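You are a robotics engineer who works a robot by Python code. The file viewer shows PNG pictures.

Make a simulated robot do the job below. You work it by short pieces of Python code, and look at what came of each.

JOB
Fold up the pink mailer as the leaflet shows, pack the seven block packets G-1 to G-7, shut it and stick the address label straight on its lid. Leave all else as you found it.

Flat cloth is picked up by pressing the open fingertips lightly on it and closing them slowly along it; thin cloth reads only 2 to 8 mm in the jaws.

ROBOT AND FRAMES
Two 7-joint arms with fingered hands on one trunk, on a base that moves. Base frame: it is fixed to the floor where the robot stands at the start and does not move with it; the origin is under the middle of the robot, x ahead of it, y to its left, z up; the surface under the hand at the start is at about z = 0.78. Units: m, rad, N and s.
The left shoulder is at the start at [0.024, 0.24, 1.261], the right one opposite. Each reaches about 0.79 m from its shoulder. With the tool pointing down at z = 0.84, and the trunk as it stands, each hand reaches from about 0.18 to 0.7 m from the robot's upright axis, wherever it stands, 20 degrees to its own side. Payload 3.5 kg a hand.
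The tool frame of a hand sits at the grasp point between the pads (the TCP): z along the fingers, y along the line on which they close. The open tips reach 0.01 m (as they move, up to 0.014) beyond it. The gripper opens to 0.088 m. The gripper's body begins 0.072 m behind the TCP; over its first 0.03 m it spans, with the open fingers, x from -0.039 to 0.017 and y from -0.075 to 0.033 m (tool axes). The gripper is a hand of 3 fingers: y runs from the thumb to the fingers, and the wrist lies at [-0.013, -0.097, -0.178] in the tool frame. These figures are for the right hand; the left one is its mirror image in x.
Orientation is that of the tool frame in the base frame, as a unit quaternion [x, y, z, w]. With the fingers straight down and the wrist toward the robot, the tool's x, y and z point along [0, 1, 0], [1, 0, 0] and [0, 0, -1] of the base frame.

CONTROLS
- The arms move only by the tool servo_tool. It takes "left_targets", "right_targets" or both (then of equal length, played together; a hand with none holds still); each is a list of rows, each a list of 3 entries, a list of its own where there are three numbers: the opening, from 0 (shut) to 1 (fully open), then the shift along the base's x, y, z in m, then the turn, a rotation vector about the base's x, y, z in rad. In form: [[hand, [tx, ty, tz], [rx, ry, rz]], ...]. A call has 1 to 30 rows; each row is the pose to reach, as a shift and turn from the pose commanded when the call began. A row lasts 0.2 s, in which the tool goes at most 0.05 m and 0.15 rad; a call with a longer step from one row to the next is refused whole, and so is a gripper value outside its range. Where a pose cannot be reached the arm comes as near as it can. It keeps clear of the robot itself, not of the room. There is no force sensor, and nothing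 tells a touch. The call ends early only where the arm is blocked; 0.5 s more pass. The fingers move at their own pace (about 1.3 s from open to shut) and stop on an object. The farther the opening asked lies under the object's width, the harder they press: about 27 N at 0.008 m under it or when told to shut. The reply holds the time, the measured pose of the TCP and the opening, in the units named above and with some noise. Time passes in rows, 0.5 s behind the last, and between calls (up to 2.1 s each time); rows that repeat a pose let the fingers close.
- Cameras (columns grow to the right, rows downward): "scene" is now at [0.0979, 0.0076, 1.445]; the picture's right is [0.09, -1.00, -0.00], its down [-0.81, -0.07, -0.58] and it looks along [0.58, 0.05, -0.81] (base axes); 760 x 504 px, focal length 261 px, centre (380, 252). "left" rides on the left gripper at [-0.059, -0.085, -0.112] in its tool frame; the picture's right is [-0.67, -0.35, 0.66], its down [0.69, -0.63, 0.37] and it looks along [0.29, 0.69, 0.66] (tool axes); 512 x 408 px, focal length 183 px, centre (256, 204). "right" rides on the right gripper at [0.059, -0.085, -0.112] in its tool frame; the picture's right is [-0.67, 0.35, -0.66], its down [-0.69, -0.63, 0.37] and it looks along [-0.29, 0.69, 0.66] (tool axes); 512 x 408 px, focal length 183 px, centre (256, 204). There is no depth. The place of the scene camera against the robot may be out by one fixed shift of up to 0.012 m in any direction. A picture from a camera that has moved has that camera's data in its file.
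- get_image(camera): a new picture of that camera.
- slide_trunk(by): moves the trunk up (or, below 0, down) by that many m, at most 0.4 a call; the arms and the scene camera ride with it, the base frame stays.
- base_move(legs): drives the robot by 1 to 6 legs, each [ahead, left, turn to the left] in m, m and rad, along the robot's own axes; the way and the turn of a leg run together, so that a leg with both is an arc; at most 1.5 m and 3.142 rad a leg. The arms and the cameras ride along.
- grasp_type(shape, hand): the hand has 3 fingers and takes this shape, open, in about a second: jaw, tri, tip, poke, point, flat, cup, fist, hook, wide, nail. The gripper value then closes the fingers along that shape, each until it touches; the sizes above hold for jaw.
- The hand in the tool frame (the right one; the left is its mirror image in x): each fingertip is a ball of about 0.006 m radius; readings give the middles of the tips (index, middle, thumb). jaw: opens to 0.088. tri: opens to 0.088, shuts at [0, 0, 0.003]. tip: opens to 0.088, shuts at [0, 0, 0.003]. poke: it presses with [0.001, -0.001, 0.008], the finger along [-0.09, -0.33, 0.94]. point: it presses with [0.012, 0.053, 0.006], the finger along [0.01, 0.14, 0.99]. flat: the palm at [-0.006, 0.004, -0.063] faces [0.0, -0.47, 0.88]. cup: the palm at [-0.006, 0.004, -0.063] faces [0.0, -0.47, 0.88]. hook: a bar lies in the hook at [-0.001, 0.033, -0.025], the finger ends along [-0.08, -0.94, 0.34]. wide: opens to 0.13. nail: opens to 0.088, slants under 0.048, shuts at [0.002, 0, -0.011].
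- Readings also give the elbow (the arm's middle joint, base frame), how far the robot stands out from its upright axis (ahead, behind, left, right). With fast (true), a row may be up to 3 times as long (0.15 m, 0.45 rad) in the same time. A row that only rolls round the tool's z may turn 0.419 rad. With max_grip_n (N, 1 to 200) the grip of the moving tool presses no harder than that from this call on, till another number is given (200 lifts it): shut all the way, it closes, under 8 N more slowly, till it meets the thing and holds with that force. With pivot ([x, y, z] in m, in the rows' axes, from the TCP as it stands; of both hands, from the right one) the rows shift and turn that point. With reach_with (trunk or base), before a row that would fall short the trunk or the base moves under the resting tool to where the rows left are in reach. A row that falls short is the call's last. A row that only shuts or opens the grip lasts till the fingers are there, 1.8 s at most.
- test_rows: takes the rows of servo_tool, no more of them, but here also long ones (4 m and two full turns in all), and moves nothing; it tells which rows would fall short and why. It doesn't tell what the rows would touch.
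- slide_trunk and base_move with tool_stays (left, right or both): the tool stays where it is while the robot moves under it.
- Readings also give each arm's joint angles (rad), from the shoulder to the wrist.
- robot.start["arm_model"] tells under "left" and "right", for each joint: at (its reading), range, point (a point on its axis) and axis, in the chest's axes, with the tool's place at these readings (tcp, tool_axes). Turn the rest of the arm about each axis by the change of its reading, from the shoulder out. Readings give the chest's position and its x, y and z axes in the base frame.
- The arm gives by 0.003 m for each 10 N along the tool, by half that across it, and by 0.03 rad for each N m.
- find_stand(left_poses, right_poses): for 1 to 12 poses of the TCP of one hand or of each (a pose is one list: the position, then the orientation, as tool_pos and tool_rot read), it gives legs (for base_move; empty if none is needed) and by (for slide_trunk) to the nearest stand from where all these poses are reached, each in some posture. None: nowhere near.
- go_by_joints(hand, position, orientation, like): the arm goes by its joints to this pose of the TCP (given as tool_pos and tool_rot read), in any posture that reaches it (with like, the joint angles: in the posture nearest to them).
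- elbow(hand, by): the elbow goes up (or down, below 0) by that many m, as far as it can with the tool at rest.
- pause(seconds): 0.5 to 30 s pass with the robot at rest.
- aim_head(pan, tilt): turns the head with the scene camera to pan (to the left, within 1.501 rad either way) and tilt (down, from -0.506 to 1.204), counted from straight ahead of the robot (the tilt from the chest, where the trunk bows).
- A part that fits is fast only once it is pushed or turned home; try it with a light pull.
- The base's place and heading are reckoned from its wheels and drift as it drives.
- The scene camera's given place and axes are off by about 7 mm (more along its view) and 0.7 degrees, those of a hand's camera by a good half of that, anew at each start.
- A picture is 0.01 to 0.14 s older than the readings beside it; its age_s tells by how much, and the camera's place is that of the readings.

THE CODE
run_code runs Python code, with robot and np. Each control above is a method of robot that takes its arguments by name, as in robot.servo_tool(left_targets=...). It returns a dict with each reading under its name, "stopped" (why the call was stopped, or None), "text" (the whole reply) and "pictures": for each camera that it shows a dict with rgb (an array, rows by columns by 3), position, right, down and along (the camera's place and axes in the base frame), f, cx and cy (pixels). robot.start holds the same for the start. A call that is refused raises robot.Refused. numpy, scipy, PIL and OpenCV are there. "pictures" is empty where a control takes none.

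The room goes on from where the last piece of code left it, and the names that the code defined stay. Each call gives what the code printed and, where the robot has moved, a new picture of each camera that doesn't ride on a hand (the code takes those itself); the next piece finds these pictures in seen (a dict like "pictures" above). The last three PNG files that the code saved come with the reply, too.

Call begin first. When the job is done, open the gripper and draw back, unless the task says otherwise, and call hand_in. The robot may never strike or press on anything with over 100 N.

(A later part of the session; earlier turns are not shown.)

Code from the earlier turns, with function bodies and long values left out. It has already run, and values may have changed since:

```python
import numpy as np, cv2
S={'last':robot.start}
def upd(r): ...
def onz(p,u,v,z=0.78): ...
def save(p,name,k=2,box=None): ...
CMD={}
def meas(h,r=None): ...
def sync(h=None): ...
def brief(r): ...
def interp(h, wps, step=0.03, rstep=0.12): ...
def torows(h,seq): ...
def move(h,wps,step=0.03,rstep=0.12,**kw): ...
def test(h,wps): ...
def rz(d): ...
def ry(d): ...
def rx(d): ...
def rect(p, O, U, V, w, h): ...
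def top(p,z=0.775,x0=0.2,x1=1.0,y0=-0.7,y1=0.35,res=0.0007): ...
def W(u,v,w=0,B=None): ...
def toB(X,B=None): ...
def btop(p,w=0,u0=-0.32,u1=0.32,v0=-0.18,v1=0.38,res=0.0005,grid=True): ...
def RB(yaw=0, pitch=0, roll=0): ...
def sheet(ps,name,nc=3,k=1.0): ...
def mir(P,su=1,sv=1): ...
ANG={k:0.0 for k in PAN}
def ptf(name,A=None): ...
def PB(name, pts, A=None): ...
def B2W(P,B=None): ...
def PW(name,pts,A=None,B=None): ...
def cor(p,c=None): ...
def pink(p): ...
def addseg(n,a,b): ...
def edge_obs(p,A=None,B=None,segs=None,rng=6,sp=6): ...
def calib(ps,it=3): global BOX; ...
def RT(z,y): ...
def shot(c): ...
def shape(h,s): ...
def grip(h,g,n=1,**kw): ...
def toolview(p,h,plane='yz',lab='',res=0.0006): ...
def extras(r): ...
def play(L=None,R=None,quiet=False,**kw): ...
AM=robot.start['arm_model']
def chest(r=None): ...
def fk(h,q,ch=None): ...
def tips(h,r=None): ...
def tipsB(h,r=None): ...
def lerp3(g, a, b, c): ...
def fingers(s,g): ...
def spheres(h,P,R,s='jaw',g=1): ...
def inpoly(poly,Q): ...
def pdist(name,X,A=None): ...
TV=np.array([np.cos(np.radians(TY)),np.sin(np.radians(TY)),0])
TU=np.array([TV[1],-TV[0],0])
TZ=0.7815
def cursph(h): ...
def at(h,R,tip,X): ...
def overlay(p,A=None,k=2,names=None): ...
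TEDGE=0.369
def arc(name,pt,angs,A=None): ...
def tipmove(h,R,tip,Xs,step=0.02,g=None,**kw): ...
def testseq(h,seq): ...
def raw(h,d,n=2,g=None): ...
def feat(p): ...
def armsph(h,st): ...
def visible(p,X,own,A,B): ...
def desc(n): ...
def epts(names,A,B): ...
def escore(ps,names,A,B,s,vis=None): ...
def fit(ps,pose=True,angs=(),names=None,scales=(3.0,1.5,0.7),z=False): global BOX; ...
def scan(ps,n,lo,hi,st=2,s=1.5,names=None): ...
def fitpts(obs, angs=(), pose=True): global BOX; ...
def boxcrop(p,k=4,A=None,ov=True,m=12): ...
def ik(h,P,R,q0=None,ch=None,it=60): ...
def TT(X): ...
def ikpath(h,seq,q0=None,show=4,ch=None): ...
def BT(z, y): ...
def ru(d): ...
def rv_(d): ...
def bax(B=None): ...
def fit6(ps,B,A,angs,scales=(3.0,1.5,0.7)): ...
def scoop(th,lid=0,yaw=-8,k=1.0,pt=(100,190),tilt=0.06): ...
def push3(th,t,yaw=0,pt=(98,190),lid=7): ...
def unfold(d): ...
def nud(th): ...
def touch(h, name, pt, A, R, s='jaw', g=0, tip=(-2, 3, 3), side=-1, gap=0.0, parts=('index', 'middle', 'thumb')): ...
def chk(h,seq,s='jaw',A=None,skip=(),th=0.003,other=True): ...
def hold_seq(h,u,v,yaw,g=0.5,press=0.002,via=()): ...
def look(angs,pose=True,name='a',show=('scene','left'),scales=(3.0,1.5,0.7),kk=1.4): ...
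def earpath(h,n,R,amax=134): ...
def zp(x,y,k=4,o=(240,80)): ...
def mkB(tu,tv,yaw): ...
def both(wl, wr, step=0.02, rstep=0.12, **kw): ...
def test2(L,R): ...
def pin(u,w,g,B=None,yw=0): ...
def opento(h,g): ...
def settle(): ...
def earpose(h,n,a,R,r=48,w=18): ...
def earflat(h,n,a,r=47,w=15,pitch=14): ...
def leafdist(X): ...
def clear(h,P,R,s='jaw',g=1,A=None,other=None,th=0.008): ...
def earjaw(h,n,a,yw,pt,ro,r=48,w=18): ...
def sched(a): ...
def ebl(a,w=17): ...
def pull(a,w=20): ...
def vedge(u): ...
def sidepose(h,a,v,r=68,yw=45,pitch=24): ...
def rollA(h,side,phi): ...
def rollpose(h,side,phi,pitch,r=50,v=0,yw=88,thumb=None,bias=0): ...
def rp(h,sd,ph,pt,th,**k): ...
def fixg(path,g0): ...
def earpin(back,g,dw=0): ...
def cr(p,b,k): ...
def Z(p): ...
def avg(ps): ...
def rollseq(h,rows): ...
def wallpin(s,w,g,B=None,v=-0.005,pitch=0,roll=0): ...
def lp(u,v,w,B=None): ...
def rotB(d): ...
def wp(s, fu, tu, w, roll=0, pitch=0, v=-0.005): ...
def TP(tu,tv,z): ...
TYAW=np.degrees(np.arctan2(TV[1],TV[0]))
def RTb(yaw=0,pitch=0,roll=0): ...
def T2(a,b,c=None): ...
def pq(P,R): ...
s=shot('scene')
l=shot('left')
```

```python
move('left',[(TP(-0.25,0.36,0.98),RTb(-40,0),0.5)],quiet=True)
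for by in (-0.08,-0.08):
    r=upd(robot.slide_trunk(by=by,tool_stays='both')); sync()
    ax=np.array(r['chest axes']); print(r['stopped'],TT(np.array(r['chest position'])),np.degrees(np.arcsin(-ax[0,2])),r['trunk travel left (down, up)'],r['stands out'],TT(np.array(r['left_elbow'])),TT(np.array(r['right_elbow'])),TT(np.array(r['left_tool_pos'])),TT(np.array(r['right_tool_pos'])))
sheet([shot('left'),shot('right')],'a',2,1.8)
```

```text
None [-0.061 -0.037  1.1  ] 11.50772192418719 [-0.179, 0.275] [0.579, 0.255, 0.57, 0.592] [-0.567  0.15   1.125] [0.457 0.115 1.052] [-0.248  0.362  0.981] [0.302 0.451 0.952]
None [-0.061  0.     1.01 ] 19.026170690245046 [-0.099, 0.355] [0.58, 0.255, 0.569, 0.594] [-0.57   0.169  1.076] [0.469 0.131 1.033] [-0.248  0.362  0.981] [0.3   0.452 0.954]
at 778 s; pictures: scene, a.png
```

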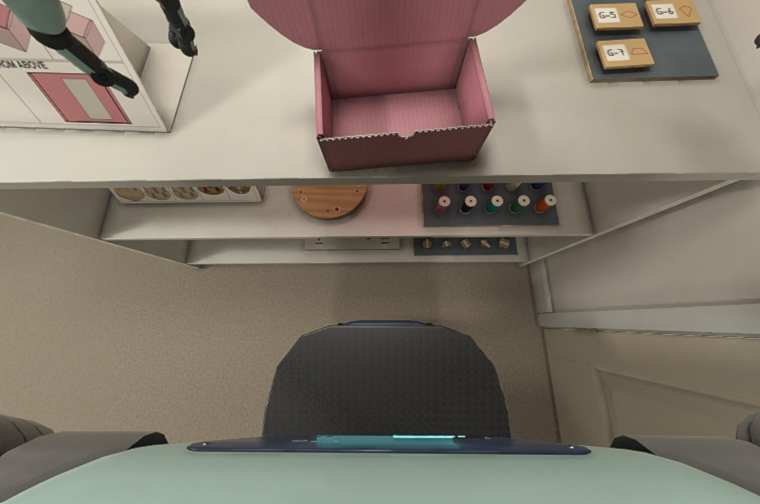

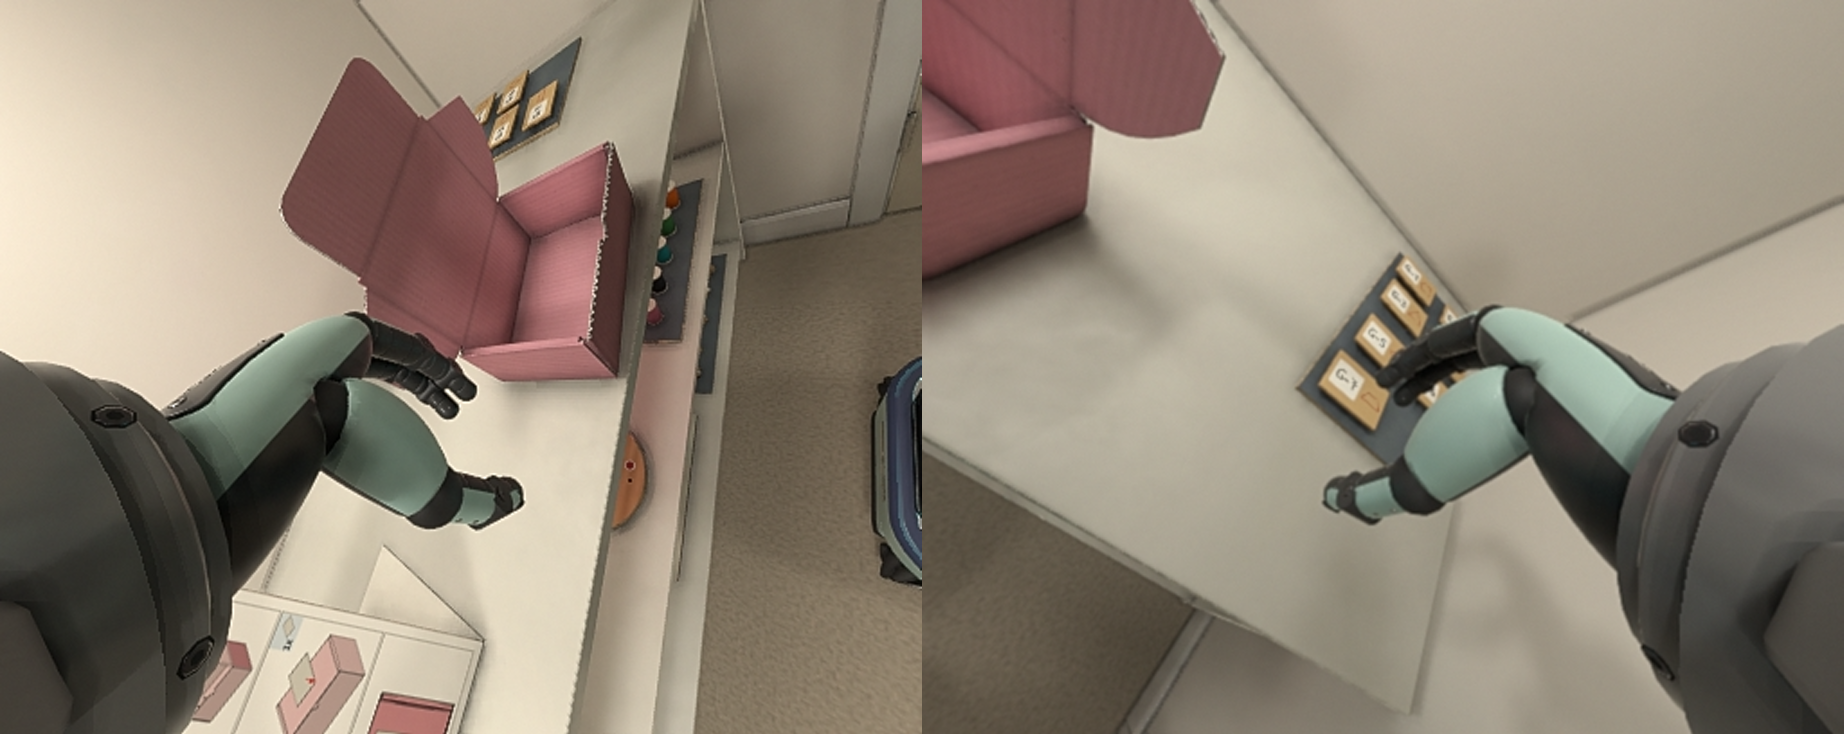

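```python
cp0,cR0=chest(); bx,by_,bh=S['last']['robot x, y, heading']; base0=np.array([bx,by_,0])
def chest_at(tu,tv,turn):
    Rz=rz(turn).as_matrix(); return TP(tu,tv,0)+Rz@(cp0-base0), Rz@cR0
PK={1:(0.333,0.845),2:(0.455,0.845),3:(0.338,0.76),4:(0.46,0.76),5:(0.345,0.675),6:(0.46,0.675),7:(0.34,0.59)}
def elbowmax(pts):
    s,e,w=pts[1],pts[3],pts[5]; a=(w-s)/np.linalg.norm(w-s); c=s+a*((e-s)@a); r=np.linalg.norm(e-c)
    return c@TU+r*np.sqrt(1-(a@TU)**2)
for tu,tv,turn in ((-0.057,0.055,0),(-0.057,0.055,15),(-0.057,0.04,20),(-0.057,0.07,10),(-0.08,0.055,15)):
    ch=chest_at(tu,tv,turn); print('stand',tu,tv,turn)
    for nm,P,R in [('G2',TP(*PK[2],0.803),RTb(0,0)),('G2p8',TP(*PK[2],0.803),RTb(0,8)),('G2up',TP(*PK[2],0.86),RTb(0,8)),('G6up',TP(*PK[6],0.90),RTb(0,0)),('G7up',TP(*PK[7],0.90),RTb(0,0)),('via',TP(0.25,0.56,0.91),RTb(5,0)),('box',TP(-0.04,0.60,0.795),RTb(10,0)),('boxup',TP(-0.04,0.60,0.90),RTb(10,0))]:
        q,e,pts=ik('right',P,R,[0.8,0.8,-0.3,1.2,1.2,-1.2,0.5],ch,it=120)
        print('   ',nm,np.round(q,2),'err',round(e*1000,1),'d',round(np.linalg.norm(pts[5]-pts[1]),3),'elbow',TT(pts[3]),'max',round(elbowmax(pts),3))
print(AM['right']['range'])
```

```text
stand -0.057 0.055 0
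    G2 [ 1.66  0.96 -1.56  0.25  2.44 -0.93 -0.23] err 33.1 d 0.59 elbow [0.32  0.456 0.996] max 0.32
    G2p8 [ 1.6   0.97 -1.34  0.25  2.34 -0.84 -0.34] err 17.2 d 0.59 elbow [0.325 0.452 0.988] max 0.325
    G2up [ 1.7   1.   -1.31  0.25  2.26 -0.95 -0.26] err 15.6 d 0.59 elbow [0.325 0.453 1.016] max 0.325
    G6up [ 0.9   1.34 -0.02  1.32  1.74 -1.64  0.49] err 0.0 d 0.499 elbow [0.446 0.316 0.963] max 0.456
    G7up [ 0.5   1.47  0.2   1.98  1.77 -1.66  1.03] err 0.1 d 0.37 elbow [0.47  0.253 0.973] max 0.473
    via [ 0.71  1.45  0.05  2.22  1.83 -1.8   1.31] err 0.0 d 0.312 elbow [0.462 0.281 0.976] max 0.467
    box [ 1.14  0.41 -0.63  1.98  1.24 -2.32  1.74] err 0.1 d 0.371 elbow [0.22  0.425 0.821] max 0.274
    boxup [ 1.49  0.56 -0.67  1.97  1.72 -2.48  2.04] err 0.2 d 0.372 elbow [0.232 0.477 0.927] max 0.274
stand -0.057 0.055 15
    G2 [ 1.39  1.29 -1.1   0.25  2.3  -1.07 -0.29] err 12.9 d 0.59 elbow [0.305 0.492 0.993] max 0.305
    G2p8 [ 1.14  1.21 -0.01  0.38  1.49 -1.12 -0.28] err 0.1 d 0.587 elbow [0.32  0.478 0.964] max 0.327
    G2up [ 1.22  1.27 -0.05  0.42  1.5  -1.24 -0.18] err 0.0 d 0.586 elbow [0.324 0.478 0.99 ] max 0.331
    G6up [-0.07  1.47  0.78  1.37  1.87 -1.52  0.4 ] err 0.0 d 0.492 elbow [0.431 0.31  0.983] max 0.434
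    G7up [-0.31  1.28  1.04  2.05  1.83 -1.71  0.94] err 0.0 d 0.354 elbow [0.44  0.249 0.955] max 0.445
    via [-0.23  1.33  1.01  2.31  1.91 -1.82  1.22] err 0.0 d 0.29 elbow [0.439 0.269 0.961] max 0.444
    box [ 0.95  0.76 -0.48  2.25  1.44 -2.42  1.99] err 0.0 d 0.305 elbow [0.236 0.47  0.831] max 0.277
    boxup [ 1.35  1.01 -0.58  2.25  1.92 -2.46  2.24] err 0.1 d 0.306 elbow [0.248 0.519 0.953] max 0.276
stand -0.057 0.04 20
    G2 [ 1.36  1.39 -1.49  0.25  2.73 -1.01 -0.38] err 20.3 d 0.59 elbow [0.293 0.489 0.996] max 0.294
    G2p8 [ 1.12  1.27  0.11  0.25  1.46 -1.1  -0.39] err 5.8 d 0.59 elbow [0.298 0.484 0.977] max 0.3
    G2up [ 1.24  1.35 -0.07  0.25  1.56 -1.19 -0.31] err 4.7 d 0.59 elbow [0.298 0.485 1.008] max 0.3
    G6up [-0.2   1.42  0.95  1.3   1.87 -1.55  0.35] err 0.0 d 0.502 elbow [0.415 0.314 0.98 ] max 0.418
    G7up [-0.43  1.21  1.16  2.02  1.84 -1.71  0.88] err 0.0 d 0.362 elbow [0.425 0.245 0.953] max 0.431
    via [-0.37  1.25  1.15  2.29  1.91 -1.83  1.16] err 0.1 d 0.296 elbow [0.424 0.261 0.955] max 0.43
    box [ 0.86  0.89 -0.39  2.28  1.44 -2.34  1.96] err 0.2 d 0.297 elbow [0.243 0.468 0.843] max 0.276
    boxup [ 1.24  1.14 -0.48  2.27  1.9  -2.4   2.18] err 0.1 d 0.3 elbow [0.25  0.511 0.958] max 0.276
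stand -0.057 0.07 10
    G2 [ 1.41  1.15 -0.6   0.25  1.78 -1.16 -0.22] err 7.3 d 0.59 elbow [0.315 0.495 0.99 ] max 0.315
    G2p8 [ 1.13  1.14 -0.05  0.56  1.45 -1.15 -0.14] err 0.1 d 0.58 elbow [0.343 0.466 0.947] max 0.356
    G2up [ 1.22  1.19 -0.07  0.58  1.46 -1.27 -0.06] err 0.0 d 0.579 elbow [0.346 0.469 0.974] max 0.359
    G6up [ 0.1   1.51  0.59  1.42  1.88 -1.49  0.44] err 0.0 d 0.483 elbow [0.446 0.306 0.988] max 0.448
    G7up [-0.18  1.35  0.9   2.08  1.83 -1.7   0.98] err 0.1 d 0.347 elbow [0.454 0.251 0.96 ] max 0.458
    via [-0.08  1.42  0.84  2.33  1.9  -1.8   1.27] err 0.1 d 0.285 elbow [0.452 0.274 0.971] max 0.456
    box [ 1.01  0.63 -0.55  2.22  1.43 -2.48  1.99] err 0.0 d 0.313 elbow [0.23  0.468 0.821] max 0.276
    boxup [ 1.43  0.88 -0.66  2.21  1.91 -2.5   2.27] err 0.0 d 0.315 elbow [0.247 0.524 0.951] max 0.277
stand -0.08 0.055 15
    G2 [ 1.44  1.32 -1.53  0.25  2.71 -1.   -0.39] err 23.4 d 0.59 elbow [0.289 0.488 0.996] max 0.289
    G2p8 [ 1.21  1.23 -0.05  0.25  1.54 -1.08 -0.41] err 9.0 d 0.59 elbow [0.294 0.482 0.978] max 0.296
    G2up [ 1.34  1.32 -0.41  0.25  1.79 -1.15 -0.33] err 7.8 d 0.59 elbow [0.295 0.483 1.01 ] max 0.296
    G6up [-0.06  1.48  0.77  1.27  1.9  -1.51  0.31] err 0.0 d 0.507 elbow [0.407 0.313 0.987] max 0.41
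    G7up [-0.34  1.27  1.07  1.99  1.84 -1.69  0.85] err 0.0 d 0.368 elbow [0.418 0.242 0.955] max 0.422
    via [-0.29  1.3   1.06  2.27  1.91 -1.8   1.12] err 0.0 d 0.301 elbow [0.417 0.254 0.957] max 0.422
    box [ 0.9   0.84 -0.44  2.29  1.44 -2.34  1.93] err 0.2 d 0.295 elbow [0.239 0.462 0.839] max 0.276
    boxup [ 1.29  1.08 -0.52  2.28  1.9  -2.4   2.17] err 0.1 d 0.297 elbow [0.249 0.508 0.956] max 0.276
[[-1.15192, 2.96706], [-0.40143, 2.56563], [-2.56563, 2.56563], [0.03491, 2.51327], [-2.86234, 2.86234], [-2.86234, 2.86234], [-3.00197, 3.00197]]
at 778 s; pictures: none, as the robot has not moved
```

```python
s=shot('scene'); print(TT(s['position']),[TT(onz(s,385,325,z)) for z in (0.3,0.6,0.78)])
r=upd(robot.slide_trunk(by=0.16,tool_stays='both')); sync(); print(r['stopped'],TT(np.array(r['chest position'])),r['stands out'],r['left_joint angles'],r['right_joint angles'])
look(['sideL','sideR','back','front','lid'],name=None)
B2=mkB(-0.04,0.59,TYAW); g=0.15
def fp(s,v,w,B=None,u=0.085):
    h='right' if s>0 else 'left'; R=RTb(s*14,32); return at(h,R,(-2,6.5+43.5*g,3),W(s*u,v,w,B)),R,g
wl=[fp(-1,-0.13,0.10,u=0.11),fp(-1,-0.105,0.025),fp(-1,-0.086,0.022),fp(-1,-0.082,0.022,B2)+(14,)]
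wr=[fp(1,-0.13,0.10,u=0.11),fp(1,-0.105,0.025),fp(1,-0.086,0.022),fp(1,-0.082,0.022,B2)+(14,)]
L,R=both(wl,wr); print(test2(L,R)); print(chk('left',L[:-14],other=False),chk('right',R[:-14],other=False))
print(clear('left',*L[-15][:2],'jaw',g,ANG,spheres('right',*R[-15][:2],'jaw',g),0.03))
```

```text
[-0.063  0.158  1.151] [array([-0.061,  0.143,  0.3  ]), array([-0.062,  0.148,  0.6  ]), array([-0.062,  0.151,  0.78 ])]
None [-0.06  -0.067  1.18 ] [0.58, 0.255, 0.565, 0.575] [0.911, 1.318, -0.798, 2.239, 1.518, -1.187, 0.796] [0.534, 1.155, -0.298, 1.861, 1.344, -1.478, 1.005]
fit [ 0.463  -0.0412  0.7833] -4.96 {'sideL': 90.7, 'sideR': 89.9, 'back': 88.0, 'front': 85.8, 'lid': 2.1} score 0.441
test2: every row is in reach
True
{'front:middle': (-6, 19), 'front:middle_tip': (-3, 19)} {'front:middle': (-4, 19), 'front:middle_tip': (-2, 19)}
{'base:index_tip': 23, 'base:middle_tip': 20, 'front:index': 9, 'front:index_tip': 9, 'front:middle': -6, 'front:middle_tip': -3, 'front:palm': 23, 'front:thumb_tip': 30, 'eFL:middle': 13, 'eFL:middle_tip': 16, 'eFL:palm': 25, 'sideL:middle': 16, 'sideL:middle_tip': 18, 'sideL:palm': 29, 'spL:middle': 19, 'inL:middle': 12, 'inL:middle_tip': 14, 'table:index_tip': 18, 'table:middle_tip': 18, 'table:thumb_tip': 18}
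at 782 s; pictures: scene
```

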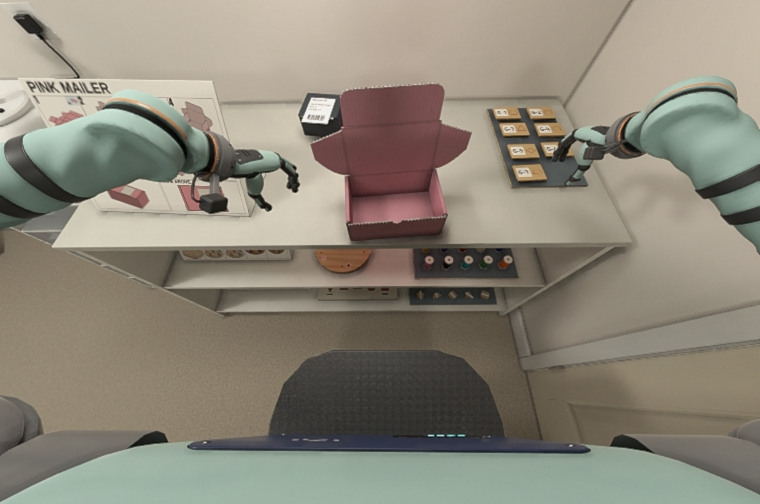

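```python
wl=[fp(-1,-0.135,0.10,u=0.11),fp(-1,-0.11,0.025),fp(-1,-0.094,0.022),fp(-1,-0.088,0.022,B2)+(14,),fp(-1,-0.115,0.04,B2),fp(-1,-0.15,0.13,B2,u=0.16)]
wr=[fp(1,-0.135,0.10,u=0.11),fp(1,-0.11,0.025),fp(1,-0.094,0.022),fp(1,-0.088,0.022,B2)+(14,),fp(1,-0.115,0.04,B2),fp(1,-0.15,0.13,B2,u=0.16)]
L,R=both(wl,wr); r=play(L=L,R=R); print(r['left_joint angles'],r['right_joint angles'])
BOX=dict(B2); ANG.update(front=88)
look(['sideL','sideR','back','front','lid'],show=('left','right'),kk=1.8); print(TT(BOX['c']))
```

```text
t=791.7 stop=None
  l pos=[0.4545 0.1242 0.9109] err(mm)=[-1.4  1.1  2. ] rerr=[ 0.009 -0.    -0.002] w=0.014
  r pos=[ 0.4001 -0.1955  0.909 ] err(mm)=[ 0.7 -1.3  0.1] rerr=[-0.003  0.001 -0.003] w=0.0122
[0.585, 0.922, -0.897, 2.166, 0.152, -1.161, 1.566] [0.304, 0.806, -0.529, 2.154, 0.243, -0.991, 1.145]
fit [ 0.5852 -0.0592  0.7833] -9.35 {'sideL': 90.7, 'sideR': 90.8, 'back': 85.3, 'front': 87.4, 'lid': 5.9} score 0.453
[-0.044  0.587  0.783]
at 792 s; pictures: scene, a.png
```

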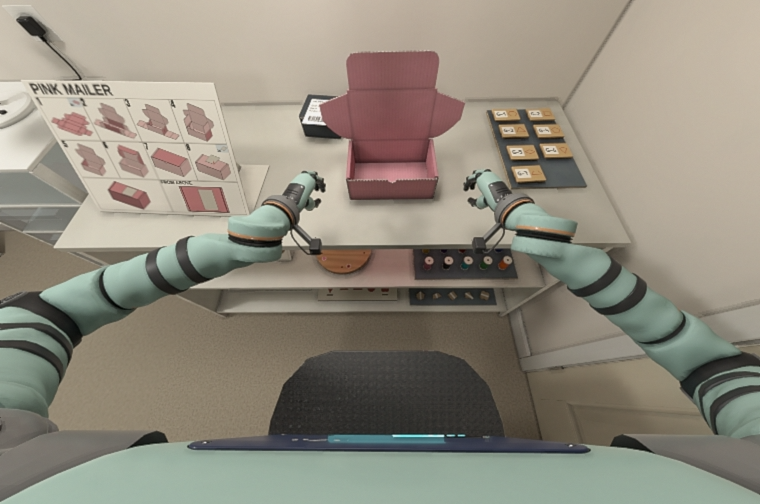

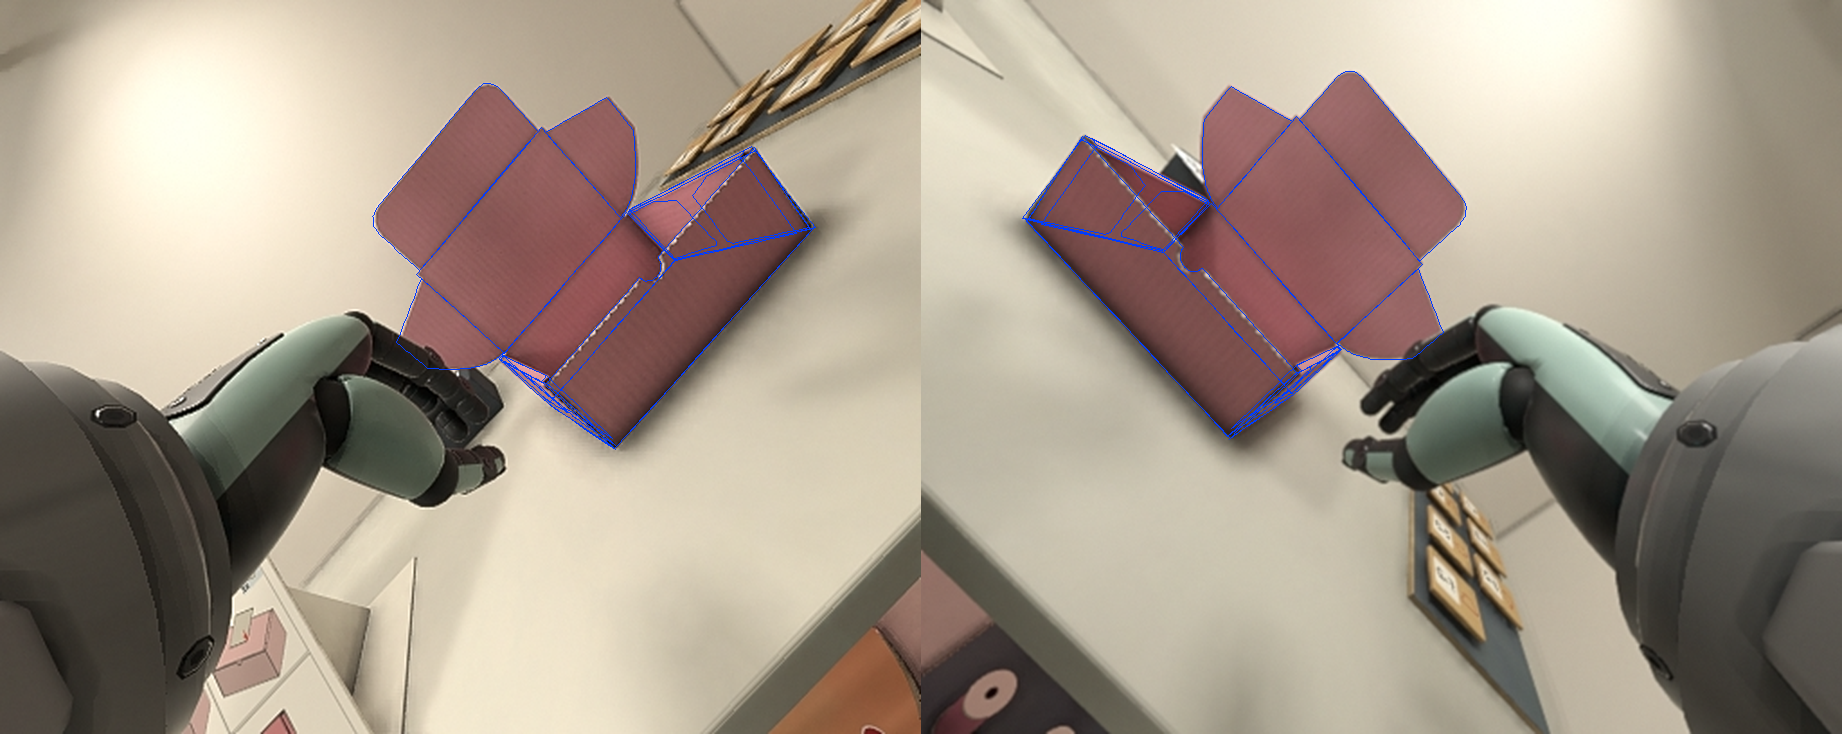

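```python
L,R=both([(TP(-0.24,0.34,1.0),RTb(-30,15),0.5)],[(TP(0.30,0.36,0.98),RTb(-5,15),0.8)])
print(test2(L,R)); r=play(L=L,R=R); print(r['stands out'])
r=upd(robot.base_move(legs=[[0.14,0,0],[0,0,0.175]])); print(r['stopped'],r['robot x, y, heading']); settle()
r=S['last']; print(TT(np.r_[r['robot x, y, heading'][:2],0]),np.degrees(r['robot x, y, heading'][2])-TYAW,r['stands out'],TT(np.array(r['left_elbow'])),TT(np.array(r['right_elbow'])),TT(CMD['left'][0]),TT(CMD['right'][0]))
B_old=dict(BOX)
look(['back','front','lid'],show=('left','right'),kk=1.8); print(TT(BOX['c']),TT(B_old['c']),BOX['yaw'],B_old['yaw'])
```

```text
test2: every row is in reach
True
t=794.4 stop=None
  l pos=[0.3773 0.178  1.0003] err(mm)=[0.5 1.3 0.3] rerr=[ 0.003 -0.005  0.   ] w=0.0428
  r pos=[ 0.3032 -0.3597  0.9801] err(mm)=[ 1.4 -1.2  0.1] rerr=[ 0.004 -0.003  0.005] w=0.0728
[0.485, 0.255, 0.579, 0.608]
None [0.0804, 0.047, -0.01]
[-0.06   0.071  0.   ] 9.527042204869177 [0.484, 0.256, 0.579, 0.608] [-0.602  0.151  1.183] [0.458 0.218 1.115] [-0.308  0.442  1.002] [0.222 0.556 0.98 ]
fit [ 0.5857 -0.0599  0.7833] -9.42 {'back': 88.1, 'front': 85.9, 'lid': 2.3} score 0.438
[-0.044  0.587  0.783] [-0.044  0.587  0.783] -9.421089652605678 -9.352621201592546
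at 798 s; pictures: scene, a.png
```

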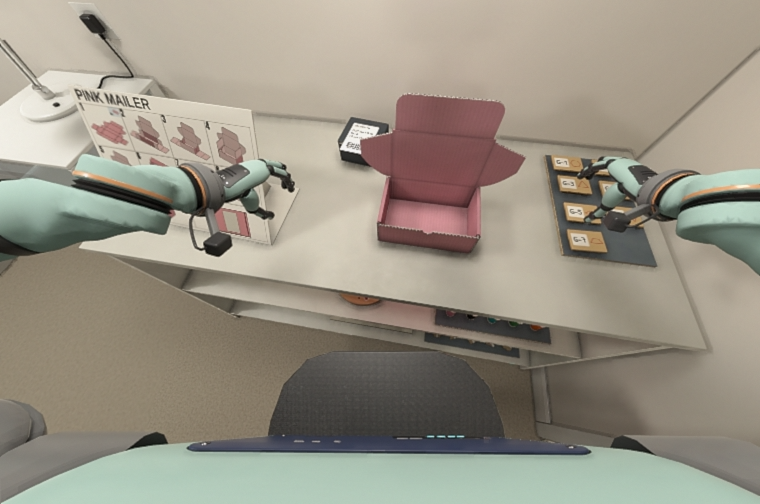

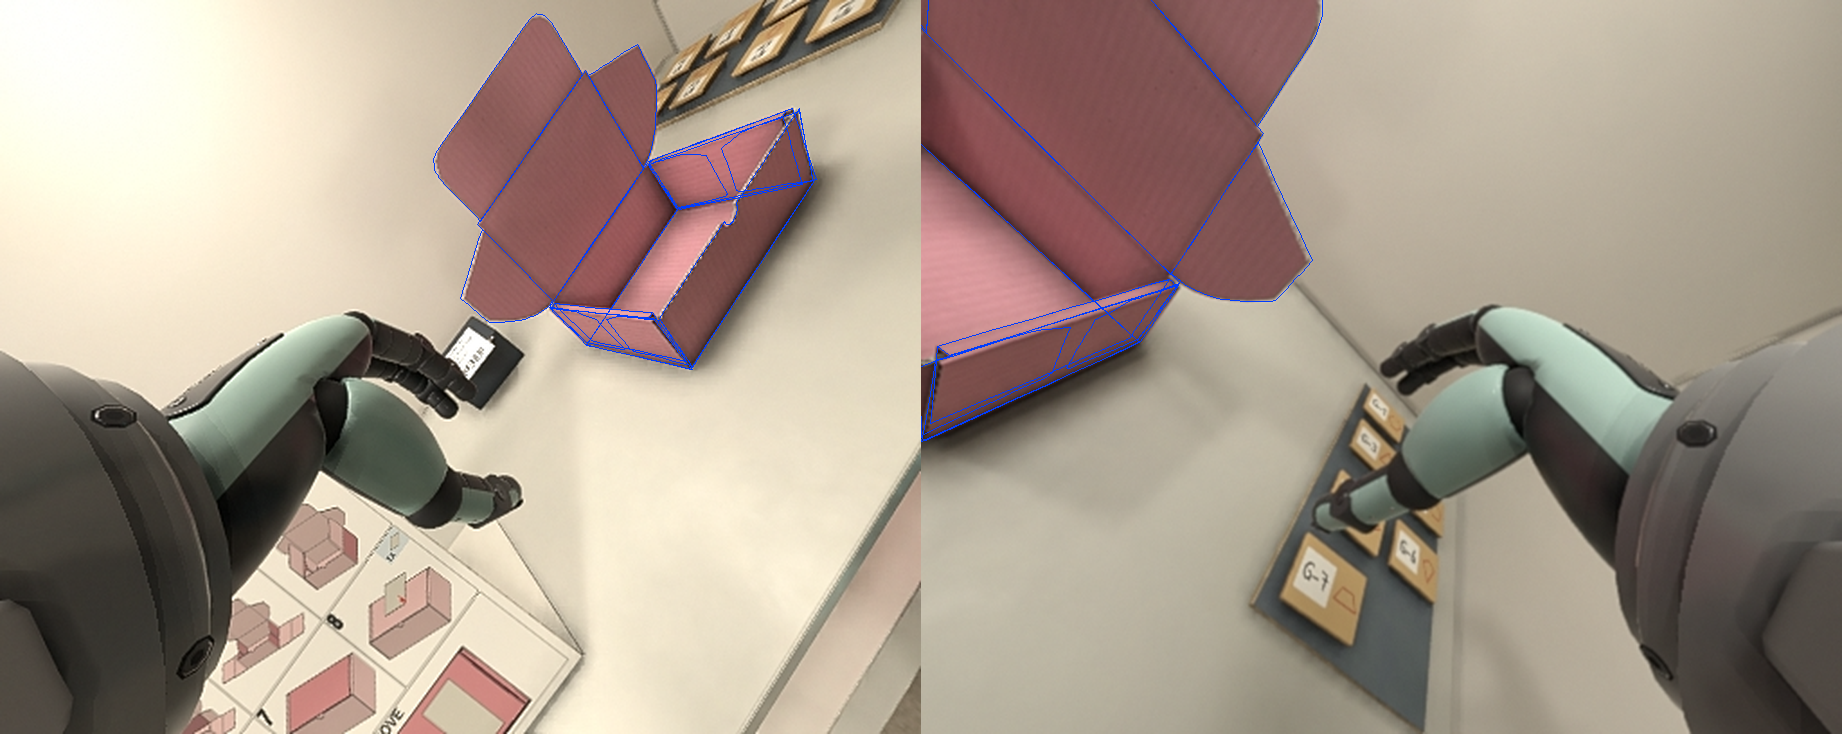

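```python
def st(r=None):
    r=r or S['last']; print('   elbows',TT(np.array(r['left_elbow'])),TT(np.array(r['right_elbow'])),'out',r['stands out'],'chest',TT(np.array(r['chest position'])),'qR',np.round(r['right_joint angles'],2))
pk2=[]
v=(TP(0.40,0.62,0.92),RTb(-8,0),0.8)
seq=interp('right',[v],0.025); print(testseq('right',seq),chk('right',seq,th=0.015)); play(R=seq,quiet=True); st(); pk2.append(avg([shot('right') for _ in range(2)]))
r=upd(robot.slide_trunk(by=-0.08,tool_stays='both')); sync(); print(r['stopped']); st()
v=(TP(0.44,0.70,0.885),RTb(-8,5),0.8)
seq=interp('right',[v],0.025); print(testseq('right',seq)); play(R=seq,quiet=True); st(); pk2.append(avg([shot('right') for _ in range(2)]))
r=upd(robot.slide_trunk(by=-0.08,tool_stays='both')); sync(); print(r['stopped']); st()
v=(TP(0.455,0.79,0.865),RTb(-8,8),0.8)
seq=interp('right',[v],0.025); print(testseq('right',seq)); play(R=seq,quiet=True); st(); pk2.append(avg([shot('right') for _ in range(2)]))
upd(robot.aim_head(pan=-0.5,tilt=0.35)); sc2=avg([shot('scene') for _ in range(2)])
sheet(pk2,'a',3,1.25)
```

```text
test right : every row is in reach
True {}
   elbows [-0.601  0.148  1.176] [0.452 0.237 1.132] out [0.52, 0.256, 0.579, 0.604] chest [-0.061  0.073  1.184] qR [ 0.09  1.43 -0.11  1.65  1.36 -1.04  0.85]
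None
   elbows [-0.594  0.144  1.092] [0.454 0.24  1.134] out [0.52, 0.256, 0.579, 0.604] chest [-0.061  0.078  1.162] qR [ 0.04  1.49 -0.03  1.69  1.42 -1.05  0.87]
test right : every row is in reach
True
   elbows [-0.596  0.145  1.09 ] [0.425 0.296 1.069] out [0.589, 0.256, 0.58, 0.636] chest [-0.061  0.078  1.162] qR [ 0.4   1.25 -0.2   1.26  1.34 -0.97  0.52]
None
   elbows [-0.56   0.157  1.008] [0.428 0.298 1.07 ] out [0.589, 0.256, 0.552, 0.636] chest [-0.062  0.081  1.156] qR [ 0.39  1.27 -0.19  1.27  1.36 -0.98  0.53]
test right : every row is in reach
True
   elbows [-0.562  0.155  1.01 ] [0.341 0.402 1.068] out [0.674, 0.256, 0.552, 0.666] chest [-0.062  0.081  1.157] qR [ 0.91  0.99 -0.26  0.5   1.36 -0.85 -0.05]
at 808 s; pictures: scene, a.png
```

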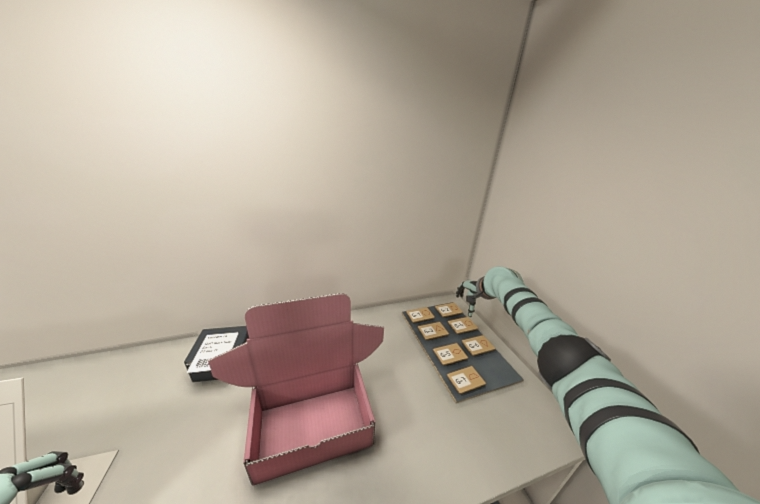

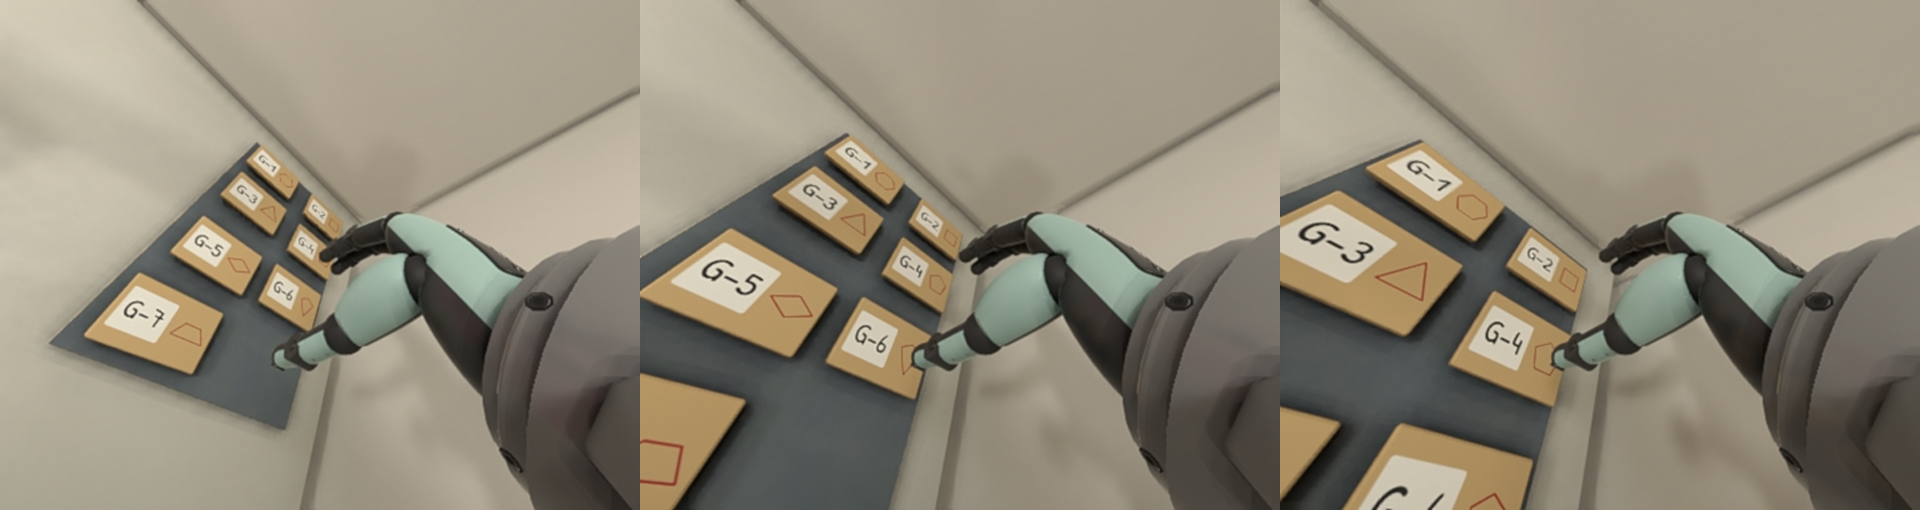

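```python
def ttop(p,z,u0=0.27,u1=0.53,v0=0.54,v1=0.90,res=0.0005):
    nw=int(round((u1-u0)/res)); nh=int(round((v1-v0)/res))
    return rect(p,TP(u0,v1,z),TU*(u1-u0),-TV*(v1-v0),nw,nh)
def rects(p,z,u0=0.27,u1=0.53,v0=0.54,v1=0.90,res=0.0005):
    im=ttop(p,z,u0,u1,v0,v1,res); f=im.astype(float); R_,G_,B_=f[...,0],f[...,1],f[...,2]
    m=((R_-B_>48)&(R_>135)).astype(np.uint8); m=cv2.morphologyEx(m,cv2.MORPH_OPEN,np.ones((3,3)))
    out=[]; im=im.copy()
    for c in cv2.findContours(m,cv2.RETR_EXTERNAL,cv2.CHAIN_APPROX_NONE)[0]:
        if cv2.contourArea(c)*res*res<0.003: continue
        (x,y),(w,h),a=cv2.minAreaRect(c)
        if w<h: w,h,a=h,w,a+90
        a=(a+90)%180-90; fill=cv2.contourArea(c)/(w*h)
        out.append((round(u0+(x+.5)*res,4),round(v1-(y+.5)*res,4),round(w*res*1000,1),round(h*res*1000,1),round(-a,1),round(fill,2)))
        cv2.polylines(im,[cv2.boxPoints(((x,y),(w,h),a)).astype(np.int32)],True,(0,0,255),1)
    return sorted(out,key=lambda o:(-round(o[1]/0.085+0.05),o[0])),im
ims=[]
for p in pk2+[sc2]:
    o,im=rects(p,0.805); ims.append(im); print(TT(p['position']))
    for x in o: print('   ',x)
sheet(ims,'a',4,0.95)
```

```text
[0.329 0.539 1.038]
    (0.335, 0.849, 79.6, 57.5, 1.3, 0.97)
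    (0.4455, 0.8489, 81.1, 57.8, 1.7, 0.94)
    (0.342, 0.7692, 79.5, 56.6, 1.3, 0.97)
    (0.4491, 0.7675, 80.7, 56.2, 1.5, 0.8)
    (0.3462, 0.6741, 79.8, 56.0, 1.3, 0.98)
    (0.4458, 0.6813, 80.5, 56.0, 1.1, 0.97)
    (0.3426, 0.5905, 79.5, 55.6, 3.6, 0.98)
[0.366 0.609 0.995]
    (0.3346, 0.8467, 78.6, 56.4, 1.3, 0.97)
    (0.4445, 0.8465, 79.7, 55.5, 1.5, 0.97)
    (0.3416, 0.7677, 78.5, 54.9, 1.1, 0.98)
    (0.4482, 0.7657, 79.5, 54.9, 1.5, 0.98)
    (0.3457, 0.673, 78.4, 55.0, 1.2, 0.98)
    (0.4446, 0.68, 79.0, 55.0, 1.2, 0.89)
[0.381 0.695 0.972]
    (0.3351, 0.8479, 78.9, 55.8, 1.3, 0.98)
    (0.4455, 0.8471, 80.1, 55.7, 1.2, 0.97)
    (0.449, 0.7664, 79.5, 55.3, 1.3, 0.91)
[-0.037  0.238  1.387]
    (0.3325, 0.8468, 80.8, 56.1, 1.5, 0.95)
    (0.3395, 0.7671, 80.1, 55.0, 0.7, 0.97)
    (0.4473, 0.765, 81.3, 55.0, 1.3, 0.67)
    (0.3432, 0.672, 81.4, 56.3, 0.9, 0.96)
    (0.4435, 0.6791, 82.1, 55.5, 1.3, 0.95)
    (0.3394, 0.5886, 81.3, 56.0, 3.6, 0.97)
at 808 s; pictures: a.png
```

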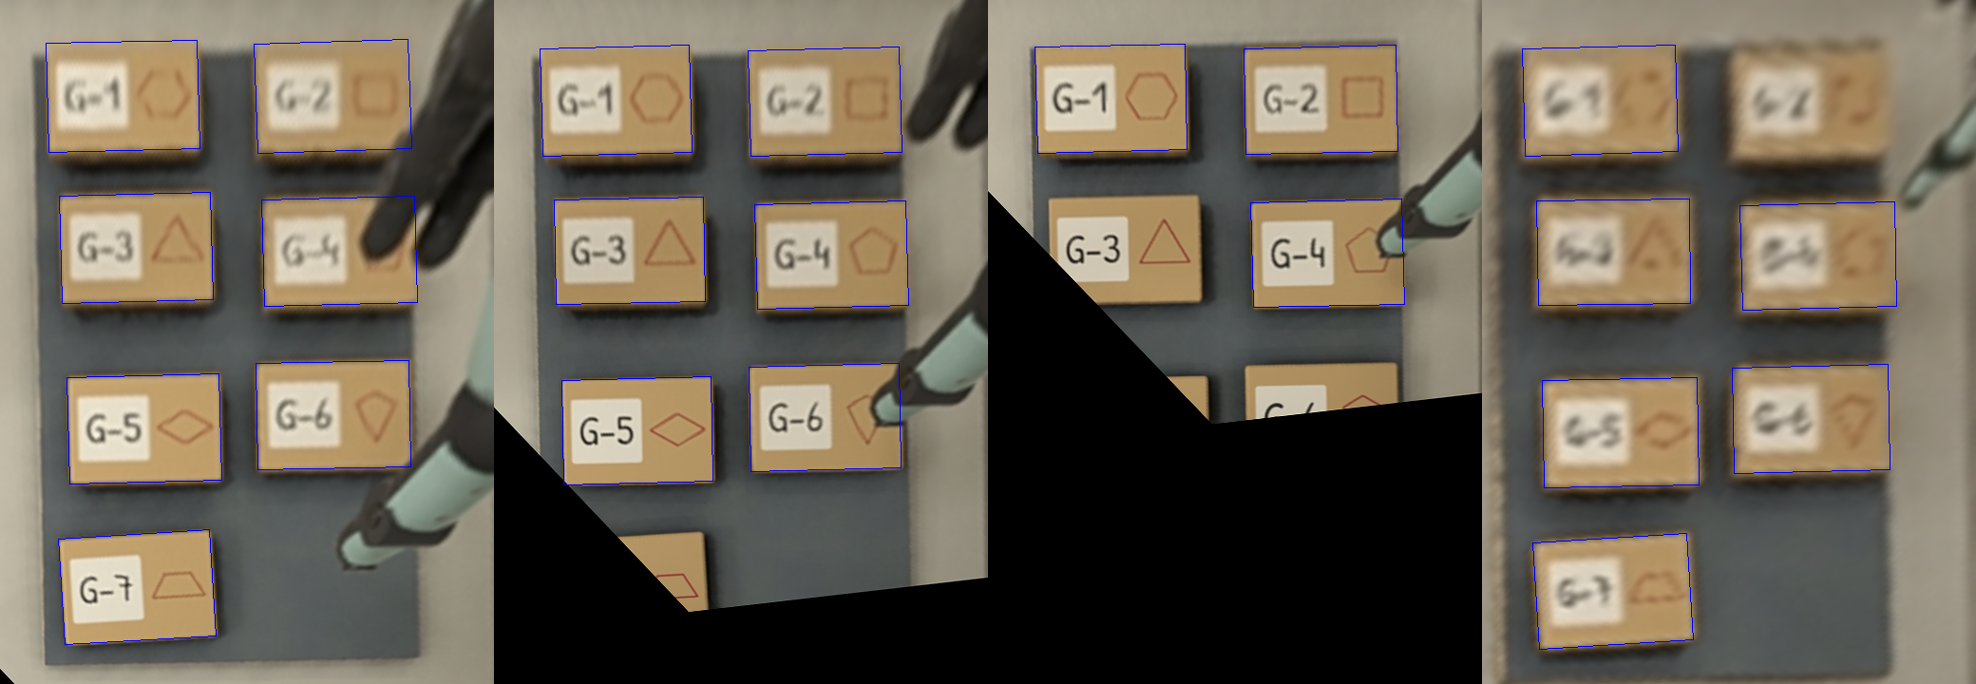

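```python
PK={1:(0.335,0.8475,1.3),2:(0.4452,0.847,1.4),3:(0.3416,0.768,1.2),4:(0.4487,0.766,1.4),5:(0.3458,0.6733,1.2),6:(0.4452,0.6803,1.2),7:(0.3424,0.590,3.6)}
print(S['last']['trunk travel left (down, up)'], S['last']['left_joint angles'])
for n in (1,2,4):
    for pitch in (0,8,14):
        q,e,pts=ik('right',TP(PK[n][0],PK[n][1],0.803),RTb(PK[n][2],pitch),it=120); print(n,pitch,np.round(q,2),round(e*1000,1),round(np.linalg.norm(pts[5]-pts[1]),3))
```

```text
[-0.234, 0.221] [0.471, 1.004, -0.166, 2.519, 1.354, -1.599, 1.038]
1 0 [ 1.23  0.8  -1.56  0.25  2.37 -0.6  -0.2 ] 33.7 0.59
1 8 [ 1.18  0.8  -1.46  0.25  2.39 -0.47 -0.37] 19.9 0.59
1 14 [ 1.11  0.79 -1.11  0.25  2.18 -0.41 -0.5 ] 11.4 0.59
2 0 [ 1.15  0.94 -1.58  0.25  2.61 -0.58 -0.47] 68.6 0.59
2 8 [ 1.12  0.94 -1.58  0.25  2.82 -0.47 -0.71] 56.8 0.59
2 14 [ 1.07  0.93 -1.38  0.25  2.83 -0.42 -0.89] 49.6 0.59
4 0 [ 1.03  0.98 -1.09  0.25  2.3  -0.77 -0.48] 12.0 0.59
4 8 [ 0.92  0.9  -0.13  0.25  1.59 -0.79 -0.61] 0.2 0.59
4 14 [ 0.73  0.92 -0.11  0.51  1.61 -0.7  -0.55] 0.0 0.582
at 808 s; pictures: none, as the robot has not moved
```

```python
def armclear(h,q=None,ch=None):
    q=np.array(S['last'][h+'_joint angles'] if q is None else q); _,_,pts,_=fk(h,q,ch)
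    t=np.linspace(0,1,12)[:,None]; X=np.r_[pts[1]+t*(pts[3]-pts[1]),pts[3]+t*(pts[5]-pts[3])]; rad=np.r_[np.full(12,0.075),np.linspace(0.075,0.055,12)]
    T=np.array([TT(x) for x in X]); tab=np.hypot(np.maximum(T[:,2]-TZ,0),np.maximum(TEDGE-T[:,1],0))-rad
    return dict(leaf=round((leafdist(X)-rad).min(),3),table=round(tab.min(),3),wall=round((0.572-T[:,0]-rad).min(),3))
v=(TP(-0.26,0.555,0.91),RTb(-20,5),0.5)
seq=interp('left',[v],0.025); print(testseq('left',seq),chk('left',seq,th=0.02)); q=ikpath('left',seq,show=2); print(armclear('left',q))
play(L=seq,quiet=True); print(armclear('left'),armclear('right'))
for by in (-0.07,-0.07):
    r=upd(robot.slide_trunk(by=by,tool_stays='both')); sync(); print(r['stopped'],r['trunk travel left (down, up)'],np.round(r['left_joint angles'],2)); st(); print(armclear('left'),armclear('right'))
```

```text
test left : every row is in reach
True {}
   0 [ 0.52  0.95 -0.25  2.45  1.31 -1.61  1.03] err 0.0 elbow [-0.553  0.172  1.   ] wrist [-0.36   0.335  1.138]
   6 [ 0.74  0.67 -0.53  1.98  1.15 -1.59  0.9 ] err 0.0 elbow [-0.486  0.252  0.973] wrist [-0.31   0.454  1.079]
   max err mm 0.0
{'leaf': np.float64(0.138), 'table': np.float64(0.149), 'wall': np.float64(0.803)}
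{'leaf': np.float64(0.139), 'table': np.float64(0.151), 'wall': np.float64(0.802)} {'leaf': np.float64(0.651), 'table': np.float64(0.194), 'wall': np.float64(0.065)}
None [-0.164, 0.291] [ 0.95  0.78 -0.45  2.15  1.4  -1.84  1.14]
   elbows [-0.508  0.299  0.934] [0.389 0.383 1.008] out [0.675, 0.256, 0.475, 0.665] chest [-0.065  0.11   1.082] qR [ 0.8   1.22 -0.2   0.94  1.41 -1.06  0.3 ]
{'leaf': np.float64(0.128), 'table': np.float64(0.092), 'wall': np.float64(0.806)} {'leaf': np.float64(0.612), 'table': np.float64(0.152), 'wall': np.float64(0.066)}
None [-0.094, 0.361] [ 1.28  0.94 -0.41  2.26  1.76 -2.03  1.42]
   elbows [-0.529  0.359  0.919] [0.411 0.387 0.967] out [0.676, 0.256, 0.487, 0.665] chest [-0.074  0.144  1.   ] qR [ 0.78  1.45 -0.08  1.14  1.58 -1.22  0.46]
{'leaf': np.float64(0.094), 'table': np.float64(0.063), 'wall': np.float64(0.813)} {'leaf': np.float64(0.569), 'table': np.float64(0.11), 'wall': np.float64(0.068)}
at 813 s; pictures: scene
```

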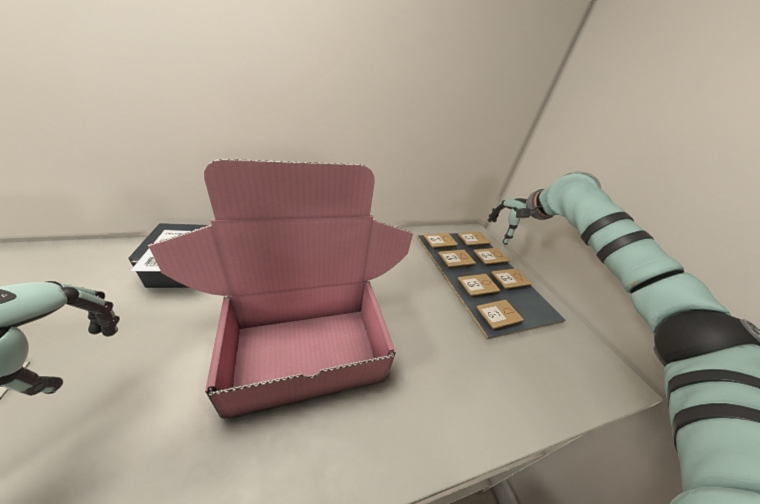

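```python
def pkpose(n,z,pitch,g=0.75):
    tu,tv,yw=PK[n]; return TP(tu,tv,z),RTb(yw,pitch),g
for n in (1,2):
    for pitch in (0,6):
        q,e,pts=ik('right',*pkpose(n,0.803,pitch)[:2],it=120); print(n,pitch,np.round(q,2),round(e*1000,1),round(np.linalg.norm(pts[5]-pts[1]),3),armclear('right',q))
seq=interp('right',[pkpose(1,0.85,3),pkpose(1,0.822,3)],0.025); print(testseq('right',seq),chk('right',seq,th=0.02))
r=play(R=seq); st(); print(armclear('right'))
q=avg([shot('right') for _ in range(2)])
def tipsT(h): return np.array([TT(B2W(x/1000)) for x in tipsB(h)]) 
print(tipsT('right'))
o,im=rects(q,0.805); print(o)
sheet([cv2.resize(q['rgb'],None,fx=1.8,fy=1.8),im],'a',2)
```

```text
1 0 [ 1.15  1.16 -0.34  0.96  1.47 -1.33  0.42] 0.1 0.547 {'leaf': np.float64(0.565), 'table': np.float64(0.079), 'wall': np.float64(0.155)}
1 6 [ 1.04  1.19 -0.3   1.09  1.41 -1.2   0.45] 0.1 0.532 {'leaf': np.float64(0.566), 'table': np.float64(0.069), 'wall': np.float64(0.138)}
2 0 [ 1.46  1.15 -0.63  0.25  1.8  -1.19 -0.22] 4.4 0.59 {'leaf': np.float64(0.563), 'table': np.float64(0.128), 'wall': np.float64(0.06)}
2 6 [ 1.21  1.17 -0.19  0.54  1.54 -1.18 -0.12] 0.1 0.581 {'leaf': np.float64(0.565), 'table': np.float64(0.094), 'wall': np.float64(0.056)}
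test right : every row is in reach
True {}
t=815.6 stop=None
  l pos=[0.5939 0.1593 0.909 ] err(mm)=[ 1.8  0.1 -1.3] rerr=[-0.     0.004 -0.   ] w=0.0428
  r pos=[ 0.7728 -0.4798  0.8216] err(mm)=[-2.8 -1.4 -0.4] rerr=[-0.005 -0.001 -0.001] w=0.0665
   elbows [-0.529  0.359  0.919] [0.354 0.454 0.936] out [0.756, 0.256, 0.487, 0.573] chest [-0.074  0.144  1.   ] qR [ 1.11  1.19 -0.29  1.05  1.45 -1.33  0.46]
{'leaf': np.float64(0.565), 'table': np.float64(0.08), 'wall': np.float64(0.144)}
[[0.331 0.884 0.82 ]
 [0.345 0.885 0.821]
 [0.338 0.807 0.816]]
[(0.3313, 0.8474, 75.9, 55.1, 1.0, 0.84), (0.3394, 0.7692, 78.4, 54.4, 1.1, 0.93)]
at 816 s; pictures: scene, a.png
```

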